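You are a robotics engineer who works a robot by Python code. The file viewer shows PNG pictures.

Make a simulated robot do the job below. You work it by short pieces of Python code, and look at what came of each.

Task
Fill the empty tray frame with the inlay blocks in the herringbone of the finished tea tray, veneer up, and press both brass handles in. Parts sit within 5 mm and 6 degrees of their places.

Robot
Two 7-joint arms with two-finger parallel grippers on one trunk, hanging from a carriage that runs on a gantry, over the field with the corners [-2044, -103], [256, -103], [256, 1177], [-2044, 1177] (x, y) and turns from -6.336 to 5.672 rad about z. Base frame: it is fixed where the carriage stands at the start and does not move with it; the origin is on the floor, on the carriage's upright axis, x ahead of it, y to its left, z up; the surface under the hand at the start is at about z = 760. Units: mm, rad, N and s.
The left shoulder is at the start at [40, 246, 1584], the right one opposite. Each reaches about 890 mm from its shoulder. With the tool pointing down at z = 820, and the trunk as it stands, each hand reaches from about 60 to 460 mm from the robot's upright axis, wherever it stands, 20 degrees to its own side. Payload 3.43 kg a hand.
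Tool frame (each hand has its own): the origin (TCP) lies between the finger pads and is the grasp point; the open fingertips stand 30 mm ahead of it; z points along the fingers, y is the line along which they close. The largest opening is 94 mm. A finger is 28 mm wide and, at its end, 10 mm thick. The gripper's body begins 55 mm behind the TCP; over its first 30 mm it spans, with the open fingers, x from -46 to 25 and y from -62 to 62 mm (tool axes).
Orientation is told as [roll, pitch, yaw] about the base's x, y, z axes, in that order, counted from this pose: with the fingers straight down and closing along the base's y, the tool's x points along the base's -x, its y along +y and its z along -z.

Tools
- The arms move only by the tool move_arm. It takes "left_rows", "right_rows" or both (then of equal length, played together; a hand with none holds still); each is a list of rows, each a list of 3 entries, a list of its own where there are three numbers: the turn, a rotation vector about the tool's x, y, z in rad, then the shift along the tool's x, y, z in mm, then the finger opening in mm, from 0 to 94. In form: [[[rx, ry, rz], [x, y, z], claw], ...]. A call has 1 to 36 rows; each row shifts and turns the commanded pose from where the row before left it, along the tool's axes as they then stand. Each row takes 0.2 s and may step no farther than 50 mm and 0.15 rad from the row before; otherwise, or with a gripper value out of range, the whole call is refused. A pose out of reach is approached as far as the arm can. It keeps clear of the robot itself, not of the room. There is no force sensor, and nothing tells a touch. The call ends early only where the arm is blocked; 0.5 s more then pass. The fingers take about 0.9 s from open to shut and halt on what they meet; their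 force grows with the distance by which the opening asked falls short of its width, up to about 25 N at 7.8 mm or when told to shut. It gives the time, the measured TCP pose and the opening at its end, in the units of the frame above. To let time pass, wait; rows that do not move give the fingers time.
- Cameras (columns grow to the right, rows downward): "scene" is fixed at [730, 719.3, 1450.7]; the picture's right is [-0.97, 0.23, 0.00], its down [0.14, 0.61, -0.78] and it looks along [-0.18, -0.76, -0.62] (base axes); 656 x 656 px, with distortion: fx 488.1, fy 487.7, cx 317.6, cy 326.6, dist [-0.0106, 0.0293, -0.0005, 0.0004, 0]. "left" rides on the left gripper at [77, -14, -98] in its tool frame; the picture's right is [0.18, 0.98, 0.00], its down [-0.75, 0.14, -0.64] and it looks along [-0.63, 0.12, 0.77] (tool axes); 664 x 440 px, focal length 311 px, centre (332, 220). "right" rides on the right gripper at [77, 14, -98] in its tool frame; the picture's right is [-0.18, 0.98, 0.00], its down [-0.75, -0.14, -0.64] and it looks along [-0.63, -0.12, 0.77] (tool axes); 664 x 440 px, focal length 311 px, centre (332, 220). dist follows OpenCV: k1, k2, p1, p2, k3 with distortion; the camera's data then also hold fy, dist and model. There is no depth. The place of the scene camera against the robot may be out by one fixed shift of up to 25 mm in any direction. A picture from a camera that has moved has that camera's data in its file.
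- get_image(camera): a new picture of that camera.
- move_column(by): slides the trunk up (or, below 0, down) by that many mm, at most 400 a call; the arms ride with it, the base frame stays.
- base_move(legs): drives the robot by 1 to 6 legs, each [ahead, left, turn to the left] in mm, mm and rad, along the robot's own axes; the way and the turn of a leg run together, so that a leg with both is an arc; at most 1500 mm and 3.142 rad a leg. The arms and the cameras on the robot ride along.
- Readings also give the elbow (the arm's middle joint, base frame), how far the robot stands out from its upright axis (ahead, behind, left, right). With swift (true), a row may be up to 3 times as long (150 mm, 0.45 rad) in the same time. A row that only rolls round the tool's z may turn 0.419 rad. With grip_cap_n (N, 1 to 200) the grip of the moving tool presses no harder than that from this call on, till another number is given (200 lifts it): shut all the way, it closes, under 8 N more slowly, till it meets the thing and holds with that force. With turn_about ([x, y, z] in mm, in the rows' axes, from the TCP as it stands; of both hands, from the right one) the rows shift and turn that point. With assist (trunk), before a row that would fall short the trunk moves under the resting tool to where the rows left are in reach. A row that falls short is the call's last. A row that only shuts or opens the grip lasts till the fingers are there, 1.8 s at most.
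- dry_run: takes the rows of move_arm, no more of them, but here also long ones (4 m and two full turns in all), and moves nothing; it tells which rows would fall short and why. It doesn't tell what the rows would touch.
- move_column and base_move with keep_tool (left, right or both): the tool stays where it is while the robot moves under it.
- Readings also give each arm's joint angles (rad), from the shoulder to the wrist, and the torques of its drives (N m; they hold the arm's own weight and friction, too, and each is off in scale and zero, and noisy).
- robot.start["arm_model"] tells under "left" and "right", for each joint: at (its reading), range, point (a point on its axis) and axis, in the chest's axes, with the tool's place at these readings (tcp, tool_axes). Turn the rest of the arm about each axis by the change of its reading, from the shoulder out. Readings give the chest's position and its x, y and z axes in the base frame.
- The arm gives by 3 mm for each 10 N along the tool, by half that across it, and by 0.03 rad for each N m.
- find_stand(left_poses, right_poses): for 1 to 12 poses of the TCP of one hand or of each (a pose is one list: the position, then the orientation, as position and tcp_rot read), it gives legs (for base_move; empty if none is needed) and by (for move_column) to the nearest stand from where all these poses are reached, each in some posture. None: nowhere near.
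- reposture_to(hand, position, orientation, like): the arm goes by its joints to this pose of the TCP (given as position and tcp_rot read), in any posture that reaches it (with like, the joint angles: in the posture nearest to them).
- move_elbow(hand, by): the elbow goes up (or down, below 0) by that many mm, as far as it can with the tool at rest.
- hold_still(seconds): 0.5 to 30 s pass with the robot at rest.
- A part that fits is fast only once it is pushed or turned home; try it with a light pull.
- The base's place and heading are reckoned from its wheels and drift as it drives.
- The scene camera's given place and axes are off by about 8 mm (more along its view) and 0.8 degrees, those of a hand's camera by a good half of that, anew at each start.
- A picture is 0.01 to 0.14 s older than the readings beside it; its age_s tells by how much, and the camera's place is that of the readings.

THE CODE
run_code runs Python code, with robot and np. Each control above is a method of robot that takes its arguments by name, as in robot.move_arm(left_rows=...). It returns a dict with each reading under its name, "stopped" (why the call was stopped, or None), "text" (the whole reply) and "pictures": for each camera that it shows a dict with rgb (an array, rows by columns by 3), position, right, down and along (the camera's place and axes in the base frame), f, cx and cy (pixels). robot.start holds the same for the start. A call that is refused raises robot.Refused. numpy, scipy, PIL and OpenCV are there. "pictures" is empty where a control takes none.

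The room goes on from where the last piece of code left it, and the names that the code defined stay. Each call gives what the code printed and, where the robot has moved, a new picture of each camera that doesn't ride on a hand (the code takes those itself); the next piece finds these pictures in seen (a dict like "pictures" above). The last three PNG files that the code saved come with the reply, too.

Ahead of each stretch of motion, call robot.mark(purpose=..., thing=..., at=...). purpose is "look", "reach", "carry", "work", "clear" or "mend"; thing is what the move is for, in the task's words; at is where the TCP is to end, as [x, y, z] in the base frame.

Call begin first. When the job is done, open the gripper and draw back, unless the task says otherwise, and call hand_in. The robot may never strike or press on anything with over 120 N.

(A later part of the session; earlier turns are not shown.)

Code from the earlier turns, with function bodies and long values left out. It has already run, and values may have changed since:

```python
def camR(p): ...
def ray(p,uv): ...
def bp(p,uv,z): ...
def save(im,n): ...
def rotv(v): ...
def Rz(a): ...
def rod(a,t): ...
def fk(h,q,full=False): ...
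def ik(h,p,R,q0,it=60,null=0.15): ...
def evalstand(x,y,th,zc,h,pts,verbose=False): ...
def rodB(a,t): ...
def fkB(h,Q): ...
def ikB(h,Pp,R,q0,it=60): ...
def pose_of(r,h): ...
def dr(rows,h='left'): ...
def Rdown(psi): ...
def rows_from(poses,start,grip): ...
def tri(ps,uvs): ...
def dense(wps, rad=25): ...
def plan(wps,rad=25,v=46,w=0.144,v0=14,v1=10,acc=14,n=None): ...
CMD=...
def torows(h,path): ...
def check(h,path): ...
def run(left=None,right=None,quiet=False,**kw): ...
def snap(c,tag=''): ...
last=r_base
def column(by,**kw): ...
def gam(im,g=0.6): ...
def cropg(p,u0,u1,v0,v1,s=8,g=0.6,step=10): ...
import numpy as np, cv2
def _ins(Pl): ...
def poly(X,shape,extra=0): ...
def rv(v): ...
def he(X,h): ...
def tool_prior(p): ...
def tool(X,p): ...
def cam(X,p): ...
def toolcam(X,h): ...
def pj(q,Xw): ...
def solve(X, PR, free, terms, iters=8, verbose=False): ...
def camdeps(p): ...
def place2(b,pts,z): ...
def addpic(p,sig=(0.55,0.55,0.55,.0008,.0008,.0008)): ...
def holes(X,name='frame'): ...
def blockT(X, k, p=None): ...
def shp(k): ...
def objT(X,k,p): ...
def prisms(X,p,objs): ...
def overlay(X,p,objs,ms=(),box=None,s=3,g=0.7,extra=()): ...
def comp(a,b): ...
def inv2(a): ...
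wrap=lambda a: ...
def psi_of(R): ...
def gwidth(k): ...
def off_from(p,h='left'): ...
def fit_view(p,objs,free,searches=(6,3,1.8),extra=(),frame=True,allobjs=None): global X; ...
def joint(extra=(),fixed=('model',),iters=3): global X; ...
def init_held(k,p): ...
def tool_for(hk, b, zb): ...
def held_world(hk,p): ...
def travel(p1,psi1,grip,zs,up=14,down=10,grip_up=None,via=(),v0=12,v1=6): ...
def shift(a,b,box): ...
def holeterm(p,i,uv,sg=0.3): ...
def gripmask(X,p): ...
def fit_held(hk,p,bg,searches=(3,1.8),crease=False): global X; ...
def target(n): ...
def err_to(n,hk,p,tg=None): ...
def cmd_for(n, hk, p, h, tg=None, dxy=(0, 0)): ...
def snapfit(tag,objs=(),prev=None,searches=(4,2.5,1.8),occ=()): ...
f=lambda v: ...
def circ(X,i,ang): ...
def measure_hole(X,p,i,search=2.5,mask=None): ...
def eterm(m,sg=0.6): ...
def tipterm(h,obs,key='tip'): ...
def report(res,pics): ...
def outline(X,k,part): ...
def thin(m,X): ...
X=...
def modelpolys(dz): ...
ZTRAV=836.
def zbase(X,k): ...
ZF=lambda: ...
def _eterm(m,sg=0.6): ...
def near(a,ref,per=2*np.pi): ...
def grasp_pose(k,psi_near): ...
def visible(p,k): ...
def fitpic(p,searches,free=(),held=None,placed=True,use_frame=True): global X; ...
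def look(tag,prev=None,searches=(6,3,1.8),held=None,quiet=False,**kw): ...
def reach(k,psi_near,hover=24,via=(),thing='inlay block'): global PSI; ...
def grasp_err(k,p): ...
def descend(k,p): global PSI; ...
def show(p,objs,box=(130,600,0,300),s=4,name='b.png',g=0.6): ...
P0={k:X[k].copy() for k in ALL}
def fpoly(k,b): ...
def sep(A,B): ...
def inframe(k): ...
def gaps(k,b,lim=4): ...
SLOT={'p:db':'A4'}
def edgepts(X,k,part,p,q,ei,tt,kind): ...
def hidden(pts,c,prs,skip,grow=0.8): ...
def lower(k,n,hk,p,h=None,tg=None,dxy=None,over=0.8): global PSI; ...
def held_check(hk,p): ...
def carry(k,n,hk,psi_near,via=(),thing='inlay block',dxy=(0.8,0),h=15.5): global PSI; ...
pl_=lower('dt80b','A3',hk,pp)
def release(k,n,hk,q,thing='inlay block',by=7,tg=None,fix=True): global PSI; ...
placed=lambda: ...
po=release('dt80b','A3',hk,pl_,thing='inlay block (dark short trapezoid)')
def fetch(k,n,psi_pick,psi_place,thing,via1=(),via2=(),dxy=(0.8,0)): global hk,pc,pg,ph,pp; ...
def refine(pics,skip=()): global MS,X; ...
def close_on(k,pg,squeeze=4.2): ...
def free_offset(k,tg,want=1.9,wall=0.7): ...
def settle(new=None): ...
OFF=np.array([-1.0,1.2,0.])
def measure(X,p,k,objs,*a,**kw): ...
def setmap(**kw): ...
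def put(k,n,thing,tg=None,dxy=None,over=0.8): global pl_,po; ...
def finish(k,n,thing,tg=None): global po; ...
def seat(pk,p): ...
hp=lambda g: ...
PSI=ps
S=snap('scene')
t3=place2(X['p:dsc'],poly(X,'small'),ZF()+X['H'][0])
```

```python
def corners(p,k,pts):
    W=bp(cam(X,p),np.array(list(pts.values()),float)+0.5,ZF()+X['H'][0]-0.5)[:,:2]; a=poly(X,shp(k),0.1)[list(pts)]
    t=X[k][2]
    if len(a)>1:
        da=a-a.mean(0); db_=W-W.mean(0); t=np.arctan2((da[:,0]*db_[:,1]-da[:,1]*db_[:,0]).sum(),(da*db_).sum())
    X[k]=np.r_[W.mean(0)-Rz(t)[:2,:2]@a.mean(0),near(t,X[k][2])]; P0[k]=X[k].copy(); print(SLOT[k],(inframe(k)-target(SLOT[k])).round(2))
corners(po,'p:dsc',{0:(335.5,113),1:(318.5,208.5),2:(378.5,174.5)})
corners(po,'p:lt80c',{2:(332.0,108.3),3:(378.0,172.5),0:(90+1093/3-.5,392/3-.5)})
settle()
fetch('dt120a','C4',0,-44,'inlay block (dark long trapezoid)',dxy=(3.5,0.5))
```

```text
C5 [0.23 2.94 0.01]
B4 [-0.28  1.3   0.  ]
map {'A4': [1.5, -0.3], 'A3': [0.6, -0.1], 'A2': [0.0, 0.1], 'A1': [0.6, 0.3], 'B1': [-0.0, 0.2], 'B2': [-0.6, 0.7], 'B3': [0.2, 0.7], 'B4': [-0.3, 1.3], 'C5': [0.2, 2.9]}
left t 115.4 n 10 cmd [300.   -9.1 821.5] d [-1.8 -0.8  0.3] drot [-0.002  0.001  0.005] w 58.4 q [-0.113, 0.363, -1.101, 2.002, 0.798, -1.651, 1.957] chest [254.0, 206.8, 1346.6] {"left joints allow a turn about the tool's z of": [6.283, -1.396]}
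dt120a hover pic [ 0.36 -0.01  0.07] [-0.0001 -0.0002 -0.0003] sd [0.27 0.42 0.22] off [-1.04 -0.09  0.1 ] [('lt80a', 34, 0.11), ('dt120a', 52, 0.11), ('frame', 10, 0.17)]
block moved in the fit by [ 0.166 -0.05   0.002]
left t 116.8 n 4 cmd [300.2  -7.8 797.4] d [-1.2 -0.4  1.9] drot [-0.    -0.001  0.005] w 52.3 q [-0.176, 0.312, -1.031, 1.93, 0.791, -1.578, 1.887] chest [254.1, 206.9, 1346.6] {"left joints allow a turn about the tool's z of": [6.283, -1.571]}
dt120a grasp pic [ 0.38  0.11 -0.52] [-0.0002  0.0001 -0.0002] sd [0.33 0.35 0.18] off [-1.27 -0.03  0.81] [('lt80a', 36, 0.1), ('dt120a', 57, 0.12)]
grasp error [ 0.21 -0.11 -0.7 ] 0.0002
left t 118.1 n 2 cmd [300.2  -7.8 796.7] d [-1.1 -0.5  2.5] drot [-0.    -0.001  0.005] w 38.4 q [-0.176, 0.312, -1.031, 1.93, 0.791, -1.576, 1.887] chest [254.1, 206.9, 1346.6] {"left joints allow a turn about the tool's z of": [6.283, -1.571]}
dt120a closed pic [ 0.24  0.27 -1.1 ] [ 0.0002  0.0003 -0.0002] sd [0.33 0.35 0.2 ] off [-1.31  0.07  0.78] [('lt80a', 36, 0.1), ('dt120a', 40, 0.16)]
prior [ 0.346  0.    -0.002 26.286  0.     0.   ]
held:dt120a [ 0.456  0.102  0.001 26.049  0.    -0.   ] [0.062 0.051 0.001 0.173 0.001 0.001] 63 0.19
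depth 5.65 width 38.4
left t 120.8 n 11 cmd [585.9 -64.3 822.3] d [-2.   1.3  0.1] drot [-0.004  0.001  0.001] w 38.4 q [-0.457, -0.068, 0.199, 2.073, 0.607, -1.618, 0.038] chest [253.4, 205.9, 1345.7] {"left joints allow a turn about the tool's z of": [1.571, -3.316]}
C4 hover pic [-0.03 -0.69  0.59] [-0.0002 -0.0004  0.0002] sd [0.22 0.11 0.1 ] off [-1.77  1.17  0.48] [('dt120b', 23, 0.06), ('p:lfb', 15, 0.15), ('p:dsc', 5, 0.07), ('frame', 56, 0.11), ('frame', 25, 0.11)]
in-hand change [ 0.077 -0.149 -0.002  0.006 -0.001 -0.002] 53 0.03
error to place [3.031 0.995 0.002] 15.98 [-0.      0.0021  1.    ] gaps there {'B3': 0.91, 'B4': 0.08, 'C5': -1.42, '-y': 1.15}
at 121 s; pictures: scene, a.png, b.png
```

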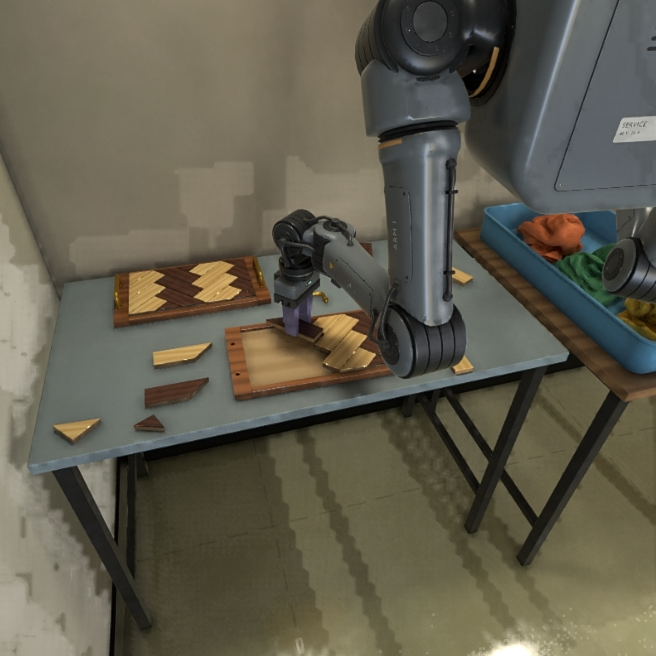

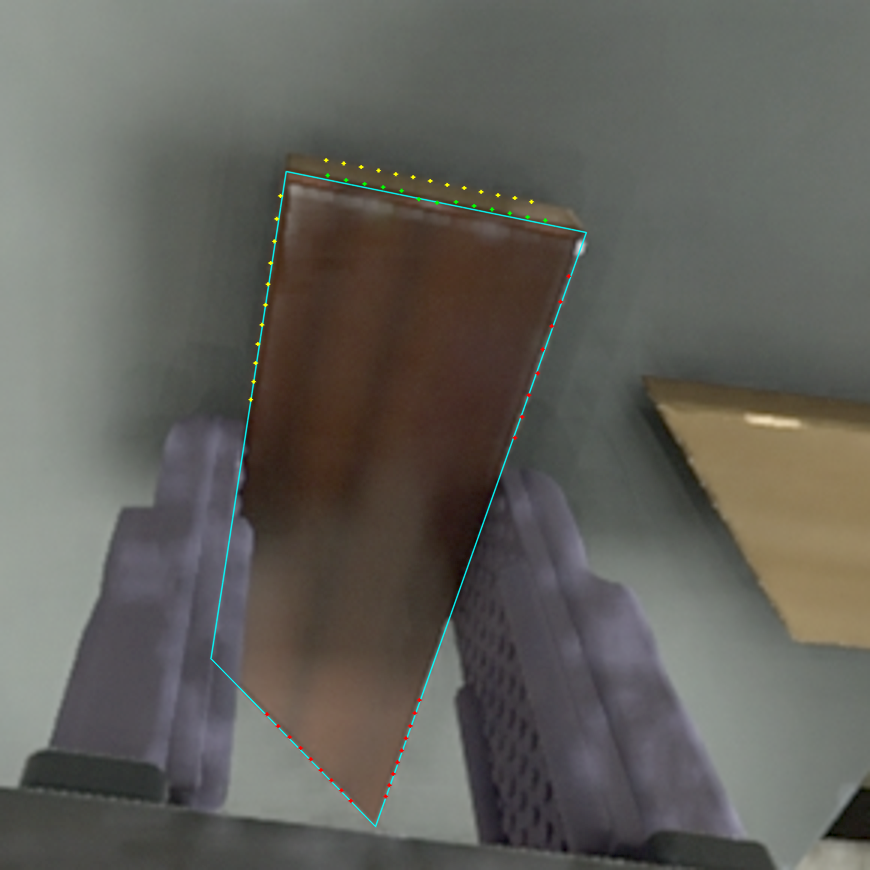

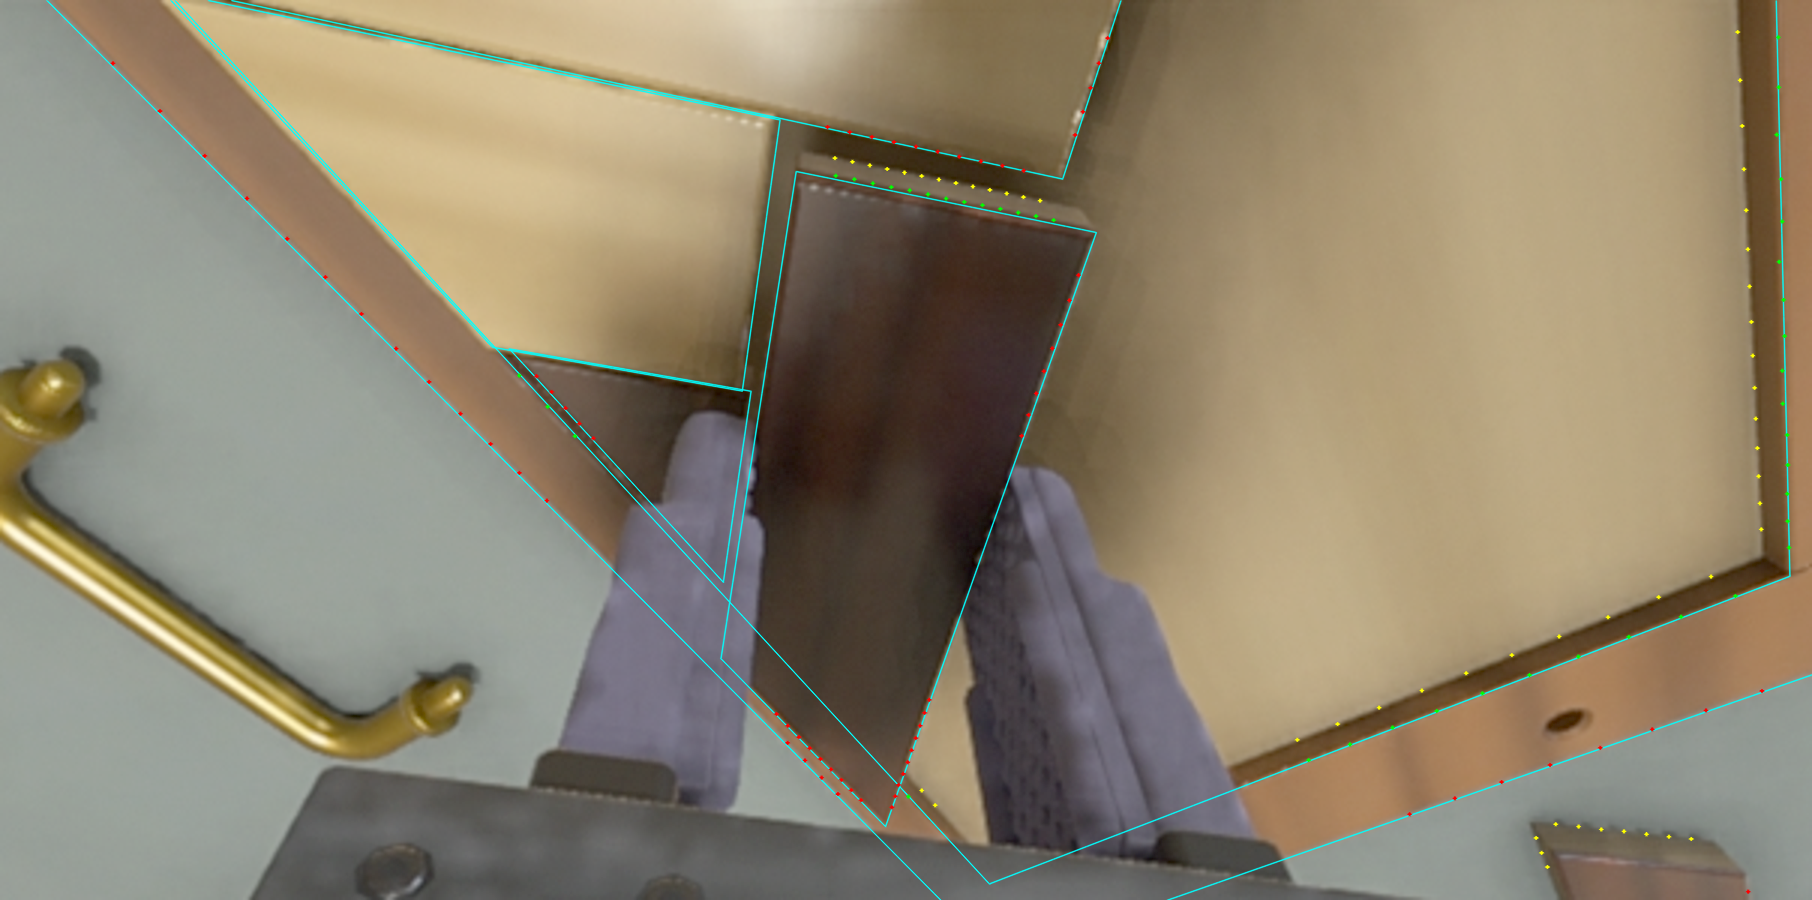

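```python
put('dt120a','C4','inlay block (dark long trapezoid)',dxy=(3.3,1.4))
g,psi=grasp_pose('df',np.radians(-106)); print(g,np.degrees(psi),check('left',travel(g+[0,0,24]-OFF,psi,56,ZTRAV)+[(g-OFF,Rdown(psi),45)]))
```

```text
left t 121.8 n 4 cmd [582.9 -65.3 812.8] d [-0.2  1.9  0.2] drot [-0.003  0.001  0.003] w 38.4 q [-0.449, -0.089, 0.204, 2.044, 0.606, -1.59, 0.028] chest [253.2, 205.8, 1345.7] {"left joints allow a turn about the tool's z of": [1.571, -3.491]}
C4 low pic [-0.97 -0.39  0.19] [-0.0001 -0.0002  0.0004] sd [0.39 0.21 0.3 ] off [-1.58  1.    0.11] [('dt120b', 28, 0.09), ('p:lfb', 7, 0.08), ('p:dsc', 3, 0.53), ('frame', 23, 0.07), ('frame', 23, 0.06)]
in-hand change [-0.292 -0.134 -0.004  0.102  0.     0.002] 40 0.04
error [ 0.164 -0.18   0.001] h 6.07 asked 6.45 gaps {'B3': 1.13, 'B4': 0.05, 'C5': -1.45, '-y': 0.98} torques [0.72, 0.36, 0.56, 7.44] [0.76, 0.58, 0.67, 7.32]
C4 open pic [-0.91 -0.49  0.12] [-0.0001 -0.      0.0003] sd [0.39 0.21 0.3 ] off [-1.49  1.11  0.52] [('dt120b', 30, 0.11), ('p:lfb', 7, 0.07), ('p:dsc', 3, 0.18), ('p:dt120a', 32, 0.06), ('frame', 22, 0.07), ('frame', 24, 0.04)]
C4 lies at [ 0.338 -0.004  0.006] gaps {'B3': 1.04, 'B4': 0.14, 'C5': -1.09, '-y': 1.19}
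map {'A4': [1.5, -0.3], 'A3': [0.6, -0.1], 'A2': [0.0, 0.1], 'A1': [0.6, 0.3], 'B1': [-0.0, 0.2], 'B2': [-0.6, 0.7], 'B3': [0.1, 0.4], 'B4': [-0.3, 1.3], 'C5': [-0.4, 2.2], 'C4': [0.4, 0.1]}
[ 342.62735325 -354.13292987  797.51857793] -106.33728238375103 every row is in reach
at 123 s; pictures: scene, b.png
```

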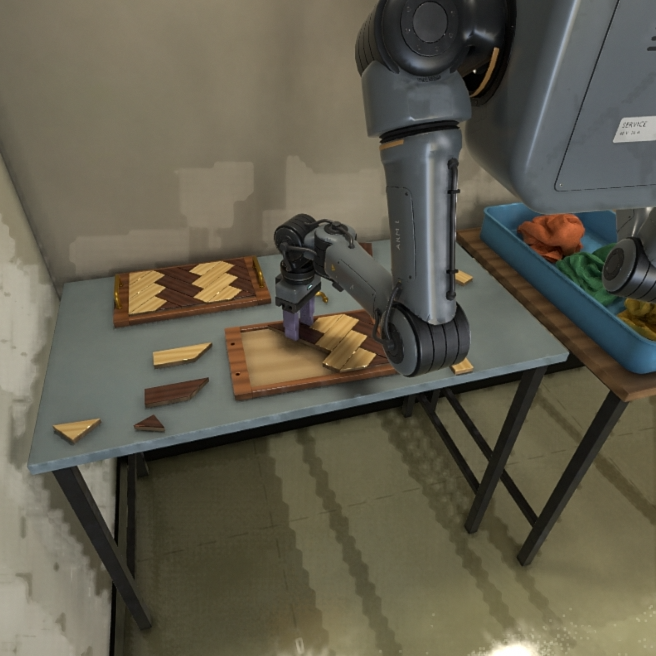

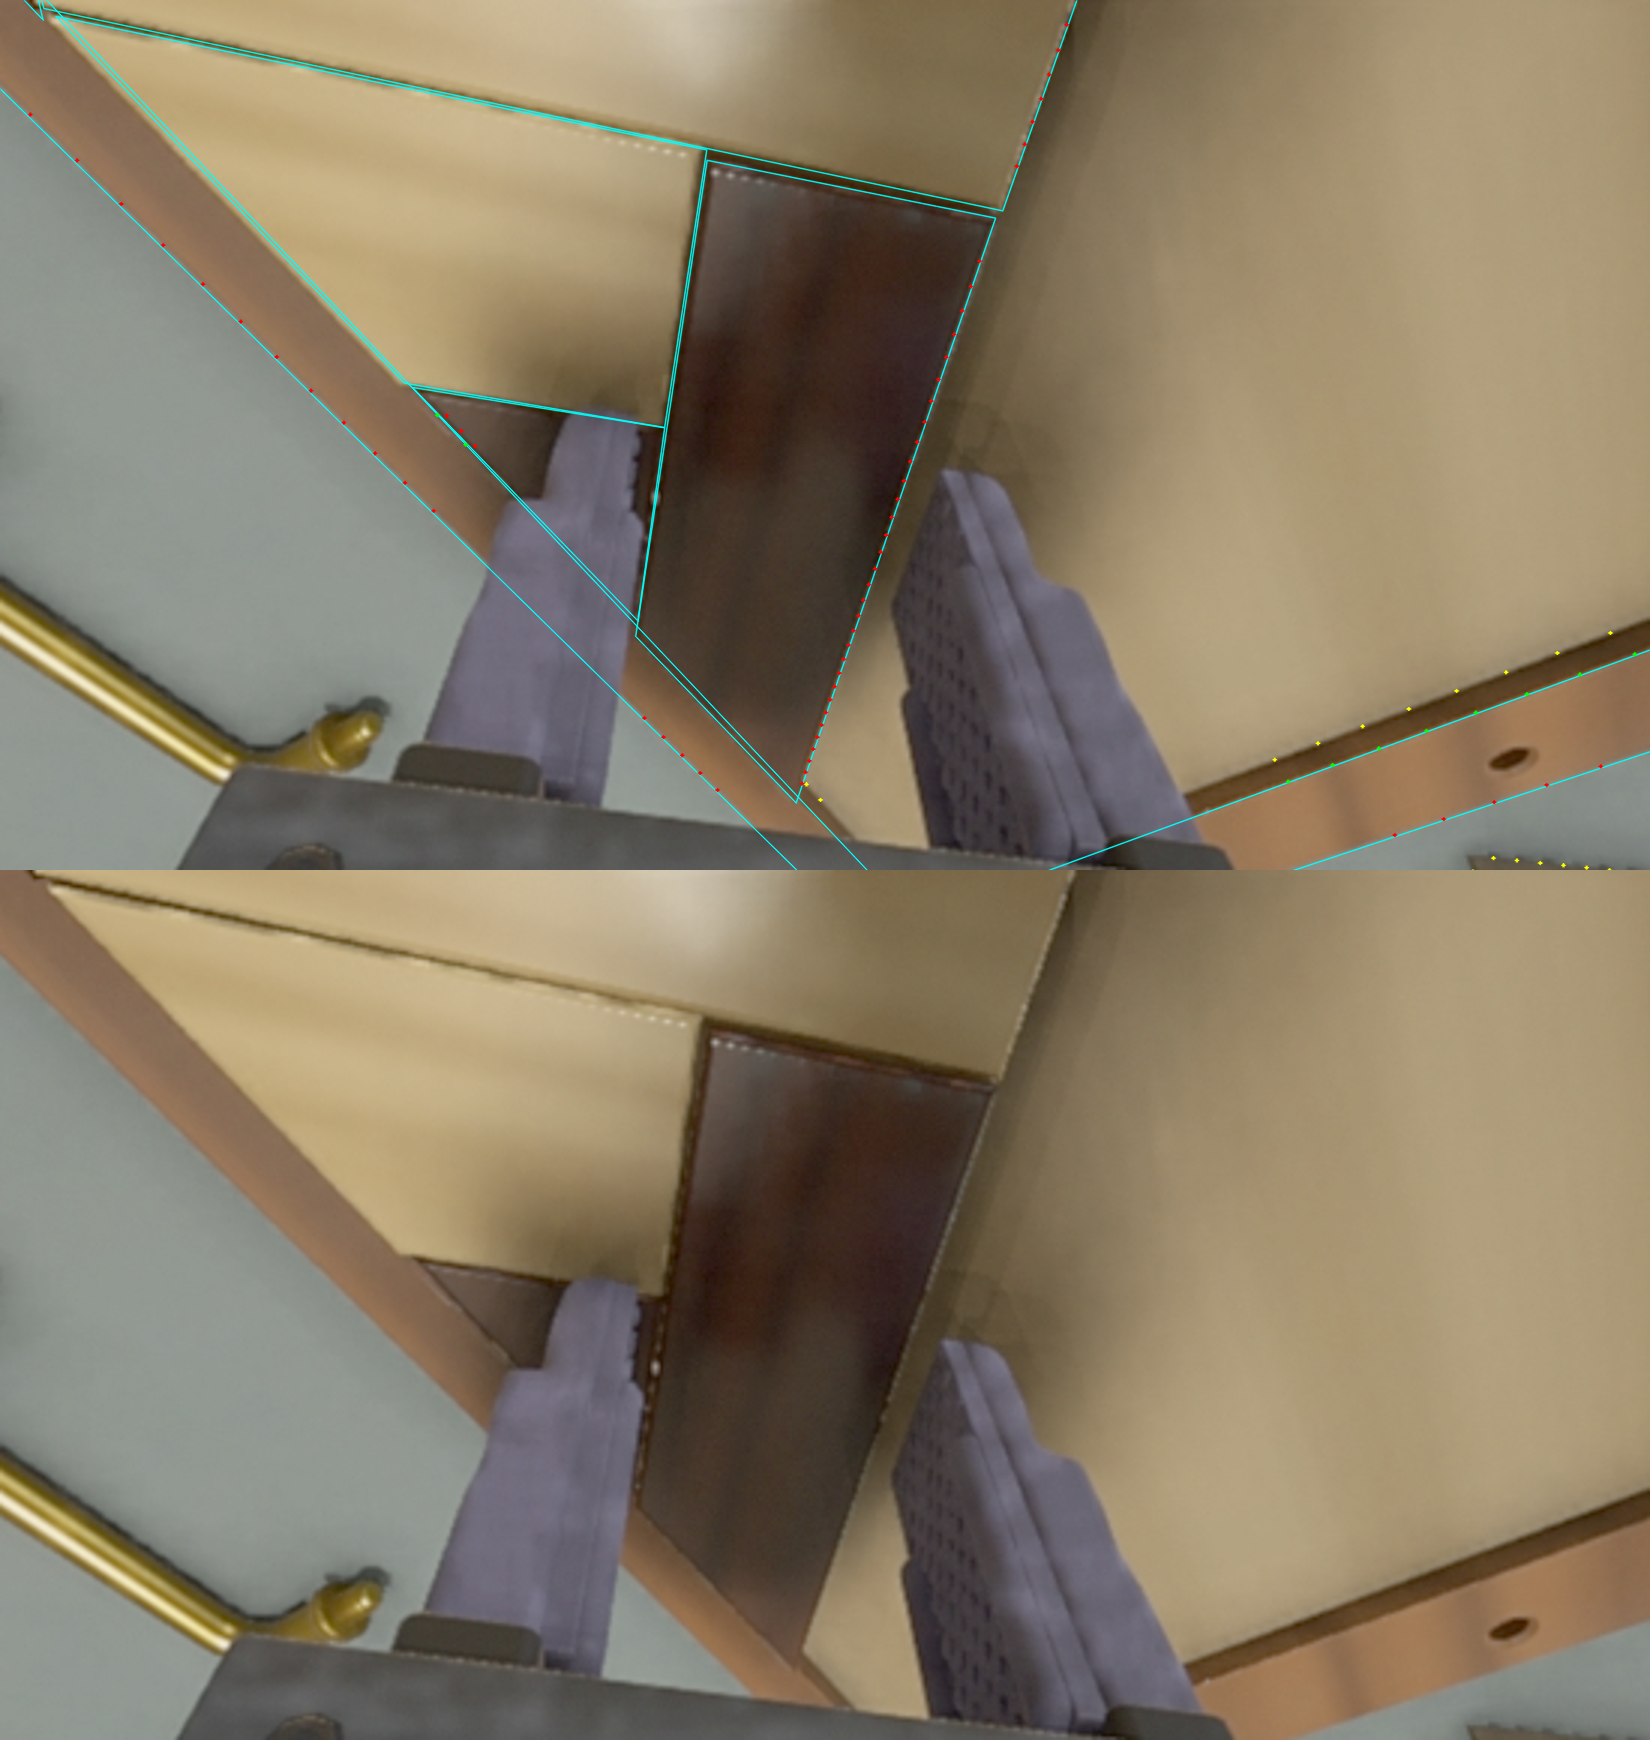

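```python
OFFP=np.array([-1.7,1.0,0.2])
fetch('df','C3',-106,-44,'inlay block (full dark block)',dxy=(2.6,0.0))
```

```text
left t 125.4 n 12 cmd [ 343.6 -355.3  821.5] d [-0.3  0.7  1.1] drot [-0.001 -0.001 -0.002] w 58.2 q [0.421, -0.11, -0.232, 1.115, 0.148, -1.55, -0.12] chest [253.4, 206.1, 1345.7] {"left joints allow a turn about the tool's z of": [5.585, -1.92]}
df hover pic [-0.23  0.08 -0.03] [ 0.     -0.     -0.0002] sd [0.43 0.55 0.49] off [-1.12  0.92  0.86] [('df', 38, 0.1)]
block moved in the fit by [ 0.092 -0.03   0.003]
left t 126.4 n 4 cmd [ 343.8 -355.1  796.7] d [-0.3  0.6  2.7] drot [-0.002 -0.     0.002] w 52.1 q [0.429, -0.119, -0.218, 1.031, 0.145, -1.473, -0.115] chest [253.3, 205.8, 1345.7] {"left joints allow a turn about the tool's z of": [5.585, -1.396]}
df grasp pic [-0.59 -0.3  -0.52] [ 0.0001 -0.      0.0001] sd [0.43 0.43 0.19] off [-1.05  0.27  1.38] [('df', 56, 0.1)]
grasp error [ 0.16  0.77 -0.52] -0.0054
left t 127.5 n 1 cmd [ 343.8 -355.1  796.7] d [-0.4  0.8  2.5] drot [-0.002 -0.     0.002] w 38.6 q [0.429, -0.119, -0.218, 1.031, 0.145, -1.473, -0.115] chest [253.3, 205.8, 1345.7] {"left joints allow a turn about the tool's z of": [5.585, -1.396]}
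df closed pic [-0.41 -0.26 -0.49] [0.0001 0.     0.0002] sd [0.43 0.43 0.21] off [-0.93  0.51  1.26] [('df', 42, 0.11)]
prior [ 1.44   0.    -0.002 26.761  0.     0.   ]
held:df [ 1.439  0.068  0.004 26.679  0.     0.   ] [0.046 0.055 0.001 0.149 0.001 0.001] 68 0.1
depth 5.02 width 38.6
left t 130.8 n 14 cmd [592.8 -16.3 822.8] d [-1.8  0.3  0.8] drot [-0.002 -0.001 -0.002] w 38.6 q [-0.557, -0.18, 0.279, 2.152, 0.62, -1.567, -0.093] chest [253.2, 205.8, 1345.8] {"left joints allow a turn about the tool's z of": [0.0, -3.491]}
C3 hover pic [0.55 0.4  0.56] [ 0.     -0.0001 -0.0003] sd [0.28 0.1  0.1 ] off [-1.56  0.57  1.12] [('dt120b', 4, 0.04), ('p:lfa', 11, 0.13), ('frame', 52, 0.1), ('frame', 44, 0.04)]
in-hand change [ 0.063 -0.209 -0.001 -0.028 -0.001  0.001] 55 0.08
error to place [ 2.791 -0.502 -0.   ] 16.42 [-0.0014  0.0018  1.    ] gaps there {'B2': 1.52, 'B3': 0.81, 'C4': 0.7}
at 131 s; pictures: scene, a.png, b.png
```

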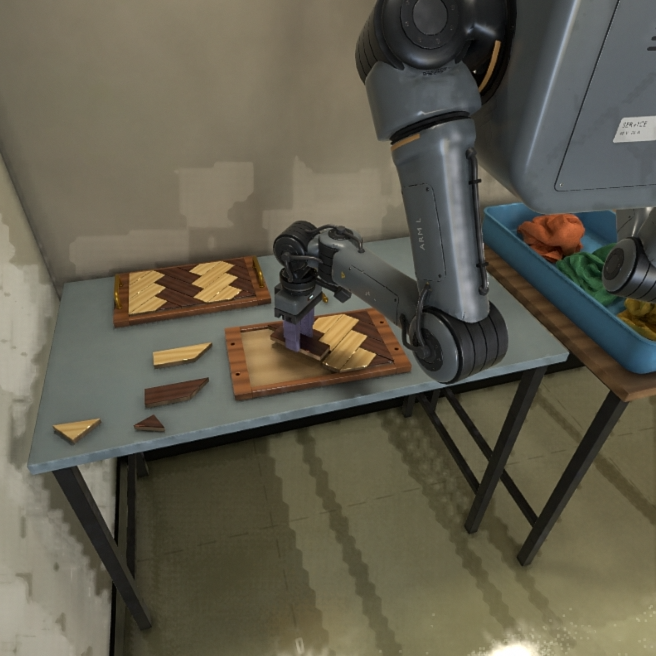

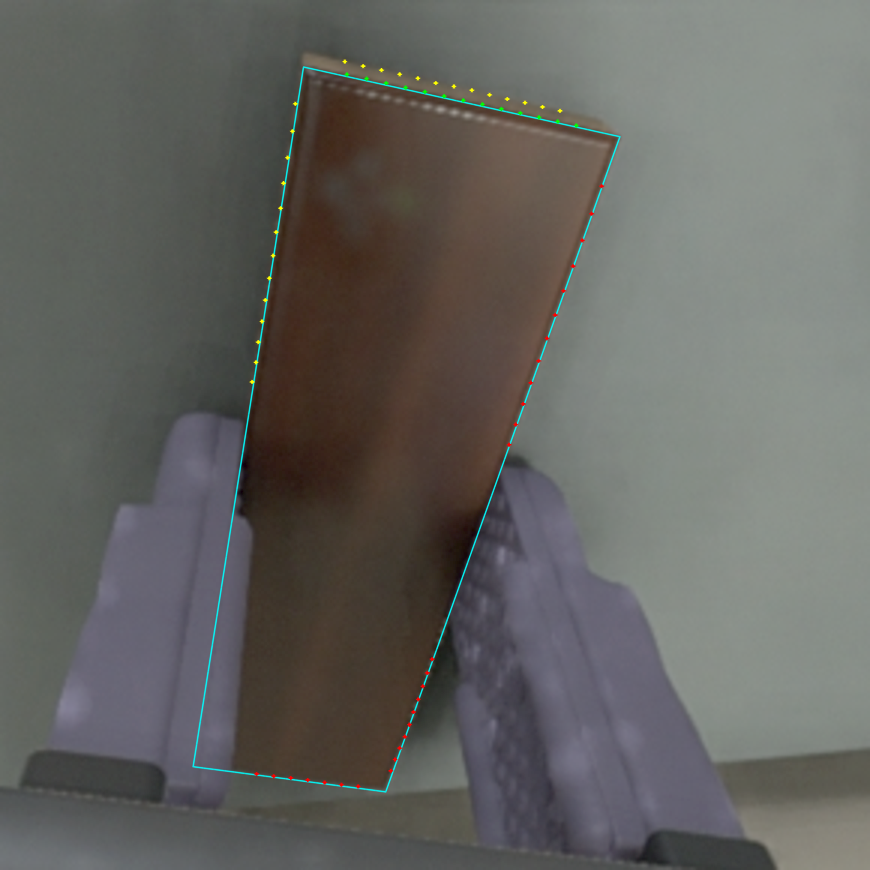

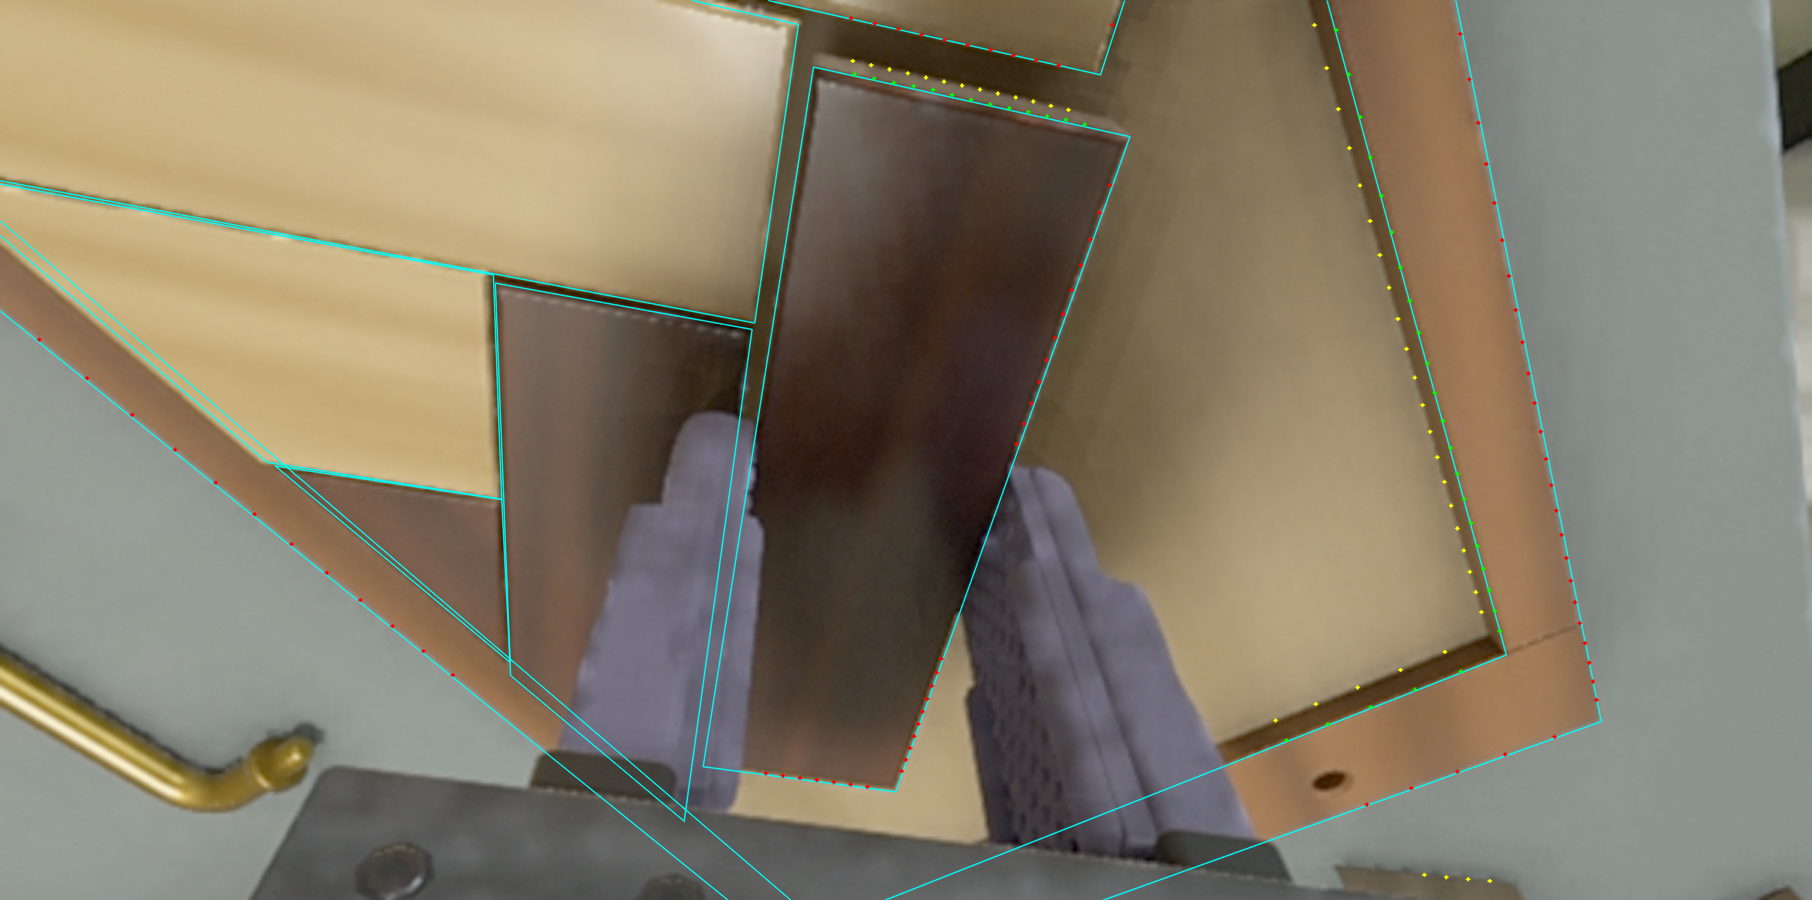

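```python
put('df','C3','inlay block (full dark block)',tg=target('C3')+[-0.5,0,0],dxy=(3.0,0.0))
def trial(seq,start=None):
    # dry-run a chain of travels from the present pose with long rows
    ps=[]; p0,_,_=CMD['left']; a0=PSI
    ps.append((np.r_[p0[:2],ZTRAV],Rdown(a0)))
    for xy,a,via in seq:
        a=np.radians(a)
        if via is not None: ps.append((np.r_[via,ZTRAV],Rdown((a+a0)/2)))
        ps+=[(np.r_[xy,ZTRAV],Rdown(a)),(np.r_[xy,800.],Rdown(a)),(np.r_[xy,ZTRAV],Rdown(a))]; a0=a
    return dr(rows_from(ps,CMD['left'][:2],50))
print(trial([((846,48),3,(720,-40)),((595,36),-44,(720,-40))]))
print(trial([((846,48),3,(720,-40)),((595,36),-44,(720,-40)),((882,110),-16,(750,0)),((616,57),1,(750,0)),((283,87),-84,(450,0)),((647,46),46,(450,0))]))
```

```text
left t 132.2 n 4 cmd [589.5 -15.8 812.2] d [-1.9 -0.4  0.1] drot [-0.003 -0.001 -0.001] w 38.6 q [-0.531, -0.168, 0.236, 2.105, 0.831, -1.539, -0.262] chest [253.9, 206.6, 1347.1] {"left joints allow a turn about the tool's z of": [0.175, -3.665]}
C3 low pic [ 0.59 -0.43  0.5 ] [-0.0001  0.0001 -0.0004] sd [0.33 0.09 0.1 ] off [-1.45 -0.11  0.61] [('frame', 56, 0.1), ('frame', 44, 0.07)]
in-hand change [-0.186 -0.163 -0.002  0.135 -0.001  0.002] 42 0.05
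error [ 0.089 -0.694 -0.001] h 5.31 asked 5.82 gaps {'B2': 1.69, 'B3': 0.08, 'C4': -0.13} torques [-1.04, 0.36, 0.61, 7.23] [-0.81, -0.24, 0.6, 7.25]
C3 open pic [ 0.09 -0.11  0.64] [-0.0003  0.0007 -0.001 ] sd [0.3  0.09 0.1 ] off [-1.68  0.28  0.63] [('p:lfa', 3, 0.28), ('p:df', 42, 0.06), ('frame', 54, 0.1), ('frame', 42, 0.07)]
C3 lies at [-0.093  0.543  0.003] gaps {'B2': 1.08, 'B3': 0.98, 'C4': 1.17}
map {'A4': [1.5, -0.3], 'A3': [0.6, -0.1], 'A2': [0.0, 0.1], 'A1': [0.6, 0.3], 'B1': [-0.0, 0.2], 'B2': [-0.7, 0.1], 'B3': [-0.1, 0.1], 'B4': [-0.3, 1.3], 'C5': [-0.4, 2.2], 'C4': [0.4, 0.1], 'C3': [-0.1, 0.5]}
left hand would fall short: row 7, 8 (row 7: the arm would meet the robot's body; short by 36.0 mm and 0.105 rad; another posture of the arm reaches the last pose; with assist the robot looks for a place from which the rows are in reach)
left hand would fall short: row 7, 8, 10, 15, 16, 24 (row 7: the arm would meet the robot's body; short by 36.0 mm and 0.105 rad; another posture of the arm reaches the last pose; with assist the robot looks for a place from which the rows are in reach)
at 133 s; pictures: scene, b.png
```

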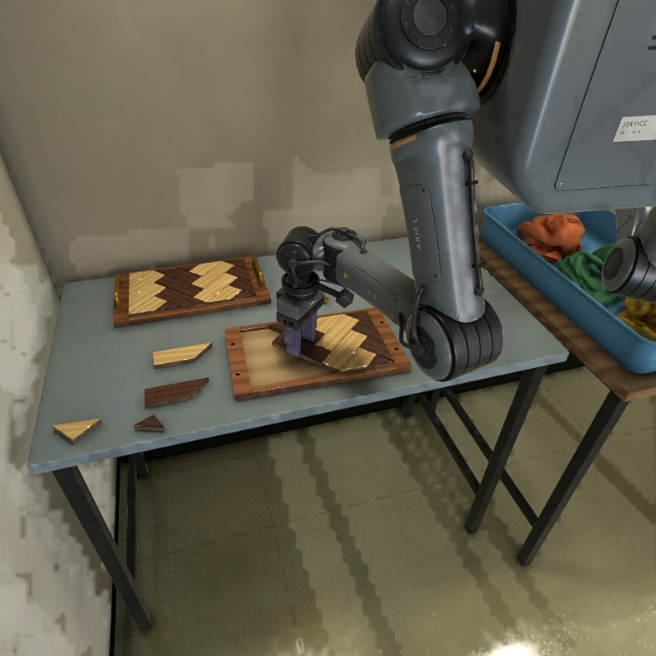

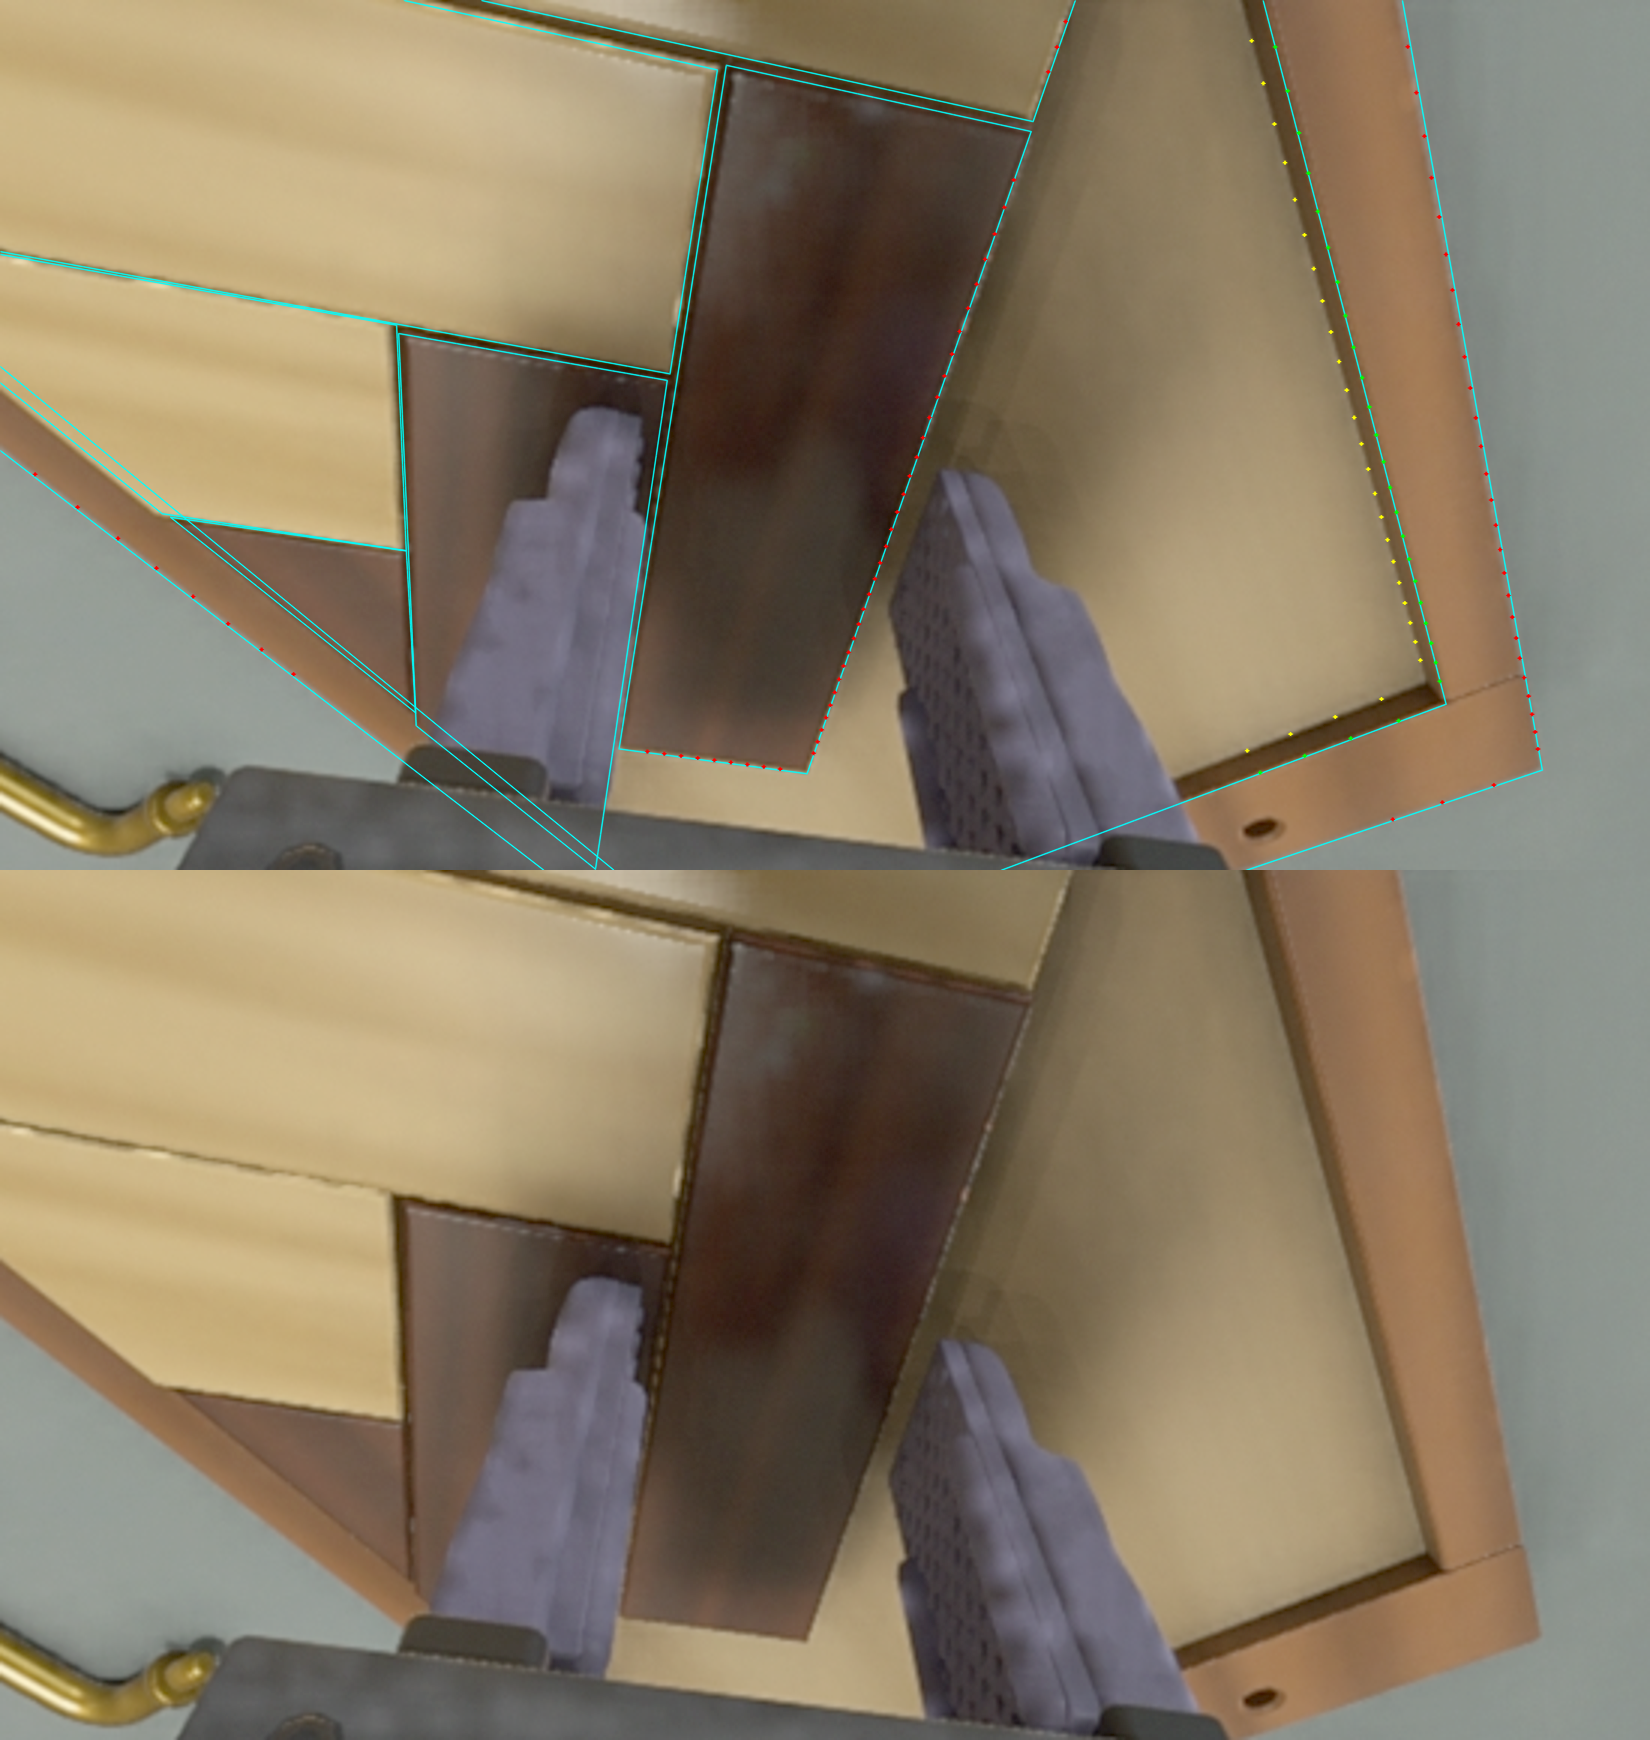

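```python
import inspect
import types
fs={k:v for k,v in globals().items() if isinstance(v,types.FunctionType)}
ok=[];bad=[]
for k,v in fs.items():
    try: inspect.getsource(v); ok.append(k)
    except Exception: bad.append(k)
print('ok',ok); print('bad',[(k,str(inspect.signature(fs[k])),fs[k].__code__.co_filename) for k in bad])
import dis
for n in ['cam','tool']:
    print(n); dis.dis(fs[n])
print(last['text'])
print({k:(np.round(v,3) if hasattr(v,'shape') else v) for k,v in X.items() if not k.startswith('pic')})
```

```text
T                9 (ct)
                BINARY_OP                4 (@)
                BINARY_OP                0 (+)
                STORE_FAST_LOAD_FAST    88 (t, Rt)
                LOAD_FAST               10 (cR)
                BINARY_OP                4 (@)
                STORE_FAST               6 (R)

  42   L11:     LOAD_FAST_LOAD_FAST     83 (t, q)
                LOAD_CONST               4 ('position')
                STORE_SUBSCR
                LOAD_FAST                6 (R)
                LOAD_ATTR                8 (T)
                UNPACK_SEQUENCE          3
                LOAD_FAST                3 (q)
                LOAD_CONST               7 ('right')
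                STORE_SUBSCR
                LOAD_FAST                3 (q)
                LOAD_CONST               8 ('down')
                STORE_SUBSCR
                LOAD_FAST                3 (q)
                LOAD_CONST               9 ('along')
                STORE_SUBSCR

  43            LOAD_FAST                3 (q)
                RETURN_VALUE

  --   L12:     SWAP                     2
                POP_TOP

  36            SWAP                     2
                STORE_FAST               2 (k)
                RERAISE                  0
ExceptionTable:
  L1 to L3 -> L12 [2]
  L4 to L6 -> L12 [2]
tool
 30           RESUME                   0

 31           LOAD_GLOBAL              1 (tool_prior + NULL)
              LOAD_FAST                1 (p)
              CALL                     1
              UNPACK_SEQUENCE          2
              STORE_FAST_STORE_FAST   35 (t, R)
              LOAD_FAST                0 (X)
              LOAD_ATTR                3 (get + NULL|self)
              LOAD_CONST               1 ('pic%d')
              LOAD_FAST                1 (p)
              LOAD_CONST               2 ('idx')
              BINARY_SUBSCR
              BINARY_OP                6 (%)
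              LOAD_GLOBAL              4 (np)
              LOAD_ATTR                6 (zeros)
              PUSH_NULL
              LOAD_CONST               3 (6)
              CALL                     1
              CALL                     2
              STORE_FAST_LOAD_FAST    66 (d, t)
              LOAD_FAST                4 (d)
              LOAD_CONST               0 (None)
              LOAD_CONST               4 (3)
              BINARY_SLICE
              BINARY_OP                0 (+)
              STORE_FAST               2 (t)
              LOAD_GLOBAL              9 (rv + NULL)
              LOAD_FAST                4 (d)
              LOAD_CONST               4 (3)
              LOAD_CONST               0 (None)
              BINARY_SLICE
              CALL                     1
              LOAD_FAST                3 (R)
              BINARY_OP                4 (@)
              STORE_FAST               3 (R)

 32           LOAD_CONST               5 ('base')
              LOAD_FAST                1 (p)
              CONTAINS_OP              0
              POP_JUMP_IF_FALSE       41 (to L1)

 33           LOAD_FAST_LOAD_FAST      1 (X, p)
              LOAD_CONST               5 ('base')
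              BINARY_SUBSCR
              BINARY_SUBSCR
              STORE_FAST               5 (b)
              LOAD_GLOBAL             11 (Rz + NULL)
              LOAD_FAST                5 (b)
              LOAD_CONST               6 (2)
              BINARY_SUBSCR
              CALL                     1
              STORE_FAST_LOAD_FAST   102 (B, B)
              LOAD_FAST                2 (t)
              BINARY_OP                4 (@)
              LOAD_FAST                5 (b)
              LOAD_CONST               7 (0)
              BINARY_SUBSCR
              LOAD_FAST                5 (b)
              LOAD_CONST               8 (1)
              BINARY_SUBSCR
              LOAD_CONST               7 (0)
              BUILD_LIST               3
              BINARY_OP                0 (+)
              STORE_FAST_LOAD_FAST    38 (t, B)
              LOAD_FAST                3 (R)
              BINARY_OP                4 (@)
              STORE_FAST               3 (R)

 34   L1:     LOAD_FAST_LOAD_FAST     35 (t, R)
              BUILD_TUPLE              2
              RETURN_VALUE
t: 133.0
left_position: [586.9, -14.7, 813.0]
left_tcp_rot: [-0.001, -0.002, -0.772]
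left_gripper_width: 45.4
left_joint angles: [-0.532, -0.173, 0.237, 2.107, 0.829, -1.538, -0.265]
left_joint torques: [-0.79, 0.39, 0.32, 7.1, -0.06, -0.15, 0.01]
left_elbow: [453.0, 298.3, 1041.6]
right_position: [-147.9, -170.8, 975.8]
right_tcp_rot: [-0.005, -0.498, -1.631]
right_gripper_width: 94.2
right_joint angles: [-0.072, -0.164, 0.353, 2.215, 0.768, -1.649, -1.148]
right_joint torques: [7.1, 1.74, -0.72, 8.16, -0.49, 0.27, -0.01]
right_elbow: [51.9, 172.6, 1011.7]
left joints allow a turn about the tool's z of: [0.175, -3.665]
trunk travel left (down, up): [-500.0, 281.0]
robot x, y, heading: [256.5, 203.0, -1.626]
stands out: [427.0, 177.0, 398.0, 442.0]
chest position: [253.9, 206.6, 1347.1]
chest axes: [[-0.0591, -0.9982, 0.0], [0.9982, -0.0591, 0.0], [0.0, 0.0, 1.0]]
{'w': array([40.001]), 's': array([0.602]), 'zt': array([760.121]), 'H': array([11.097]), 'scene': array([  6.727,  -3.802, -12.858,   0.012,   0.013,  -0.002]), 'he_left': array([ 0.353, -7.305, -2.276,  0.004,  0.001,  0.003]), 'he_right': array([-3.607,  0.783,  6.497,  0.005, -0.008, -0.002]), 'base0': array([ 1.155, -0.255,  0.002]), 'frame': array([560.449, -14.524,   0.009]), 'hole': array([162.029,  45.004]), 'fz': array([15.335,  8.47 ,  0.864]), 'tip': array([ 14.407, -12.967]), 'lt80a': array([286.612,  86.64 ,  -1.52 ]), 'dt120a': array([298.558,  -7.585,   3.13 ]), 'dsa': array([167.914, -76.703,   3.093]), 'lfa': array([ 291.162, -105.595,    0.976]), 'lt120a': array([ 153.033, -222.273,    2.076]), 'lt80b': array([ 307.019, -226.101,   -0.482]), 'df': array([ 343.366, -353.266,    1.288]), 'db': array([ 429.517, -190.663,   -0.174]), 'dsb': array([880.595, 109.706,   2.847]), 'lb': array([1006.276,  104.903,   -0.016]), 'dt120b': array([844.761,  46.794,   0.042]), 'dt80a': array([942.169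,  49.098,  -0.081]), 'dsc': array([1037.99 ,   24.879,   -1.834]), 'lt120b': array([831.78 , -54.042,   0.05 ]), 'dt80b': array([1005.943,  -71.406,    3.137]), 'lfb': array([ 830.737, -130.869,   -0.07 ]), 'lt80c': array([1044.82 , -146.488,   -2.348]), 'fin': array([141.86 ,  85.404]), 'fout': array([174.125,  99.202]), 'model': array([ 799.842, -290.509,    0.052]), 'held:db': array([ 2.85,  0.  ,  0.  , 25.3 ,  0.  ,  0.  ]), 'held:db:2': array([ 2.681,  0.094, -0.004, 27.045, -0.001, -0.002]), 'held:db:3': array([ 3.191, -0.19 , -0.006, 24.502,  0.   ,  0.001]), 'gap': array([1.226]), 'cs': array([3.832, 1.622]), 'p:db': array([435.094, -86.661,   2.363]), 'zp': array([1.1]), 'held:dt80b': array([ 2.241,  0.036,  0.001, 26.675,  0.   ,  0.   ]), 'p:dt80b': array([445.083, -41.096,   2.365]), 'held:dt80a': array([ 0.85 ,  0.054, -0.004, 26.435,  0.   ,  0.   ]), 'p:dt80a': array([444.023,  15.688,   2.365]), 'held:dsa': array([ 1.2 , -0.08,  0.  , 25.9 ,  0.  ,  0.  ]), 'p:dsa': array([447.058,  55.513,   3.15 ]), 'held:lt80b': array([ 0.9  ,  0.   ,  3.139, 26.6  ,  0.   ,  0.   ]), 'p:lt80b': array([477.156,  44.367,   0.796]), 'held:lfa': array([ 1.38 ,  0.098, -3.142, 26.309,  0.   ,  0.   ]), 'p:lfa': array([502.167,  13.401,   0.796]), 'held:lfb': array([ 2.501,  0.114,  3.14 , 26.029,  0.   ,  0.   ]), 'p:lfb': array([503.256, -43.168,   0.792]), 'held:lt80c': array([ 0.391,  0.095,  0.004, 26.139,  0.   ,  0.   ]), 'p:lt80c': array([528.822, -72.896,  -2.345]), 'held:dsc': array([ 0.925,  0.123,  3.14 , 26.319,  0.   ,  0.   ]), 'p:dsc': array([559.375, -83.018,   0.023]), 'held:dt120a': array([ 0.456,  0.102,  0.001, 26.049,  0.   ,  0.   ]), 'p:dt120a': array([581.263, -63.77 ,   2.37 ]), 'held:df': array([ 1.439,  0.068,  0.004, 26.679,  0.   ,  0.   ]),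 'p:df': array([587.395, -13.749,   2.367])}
at 133 s; pictures: none, as the robot has not moved
```

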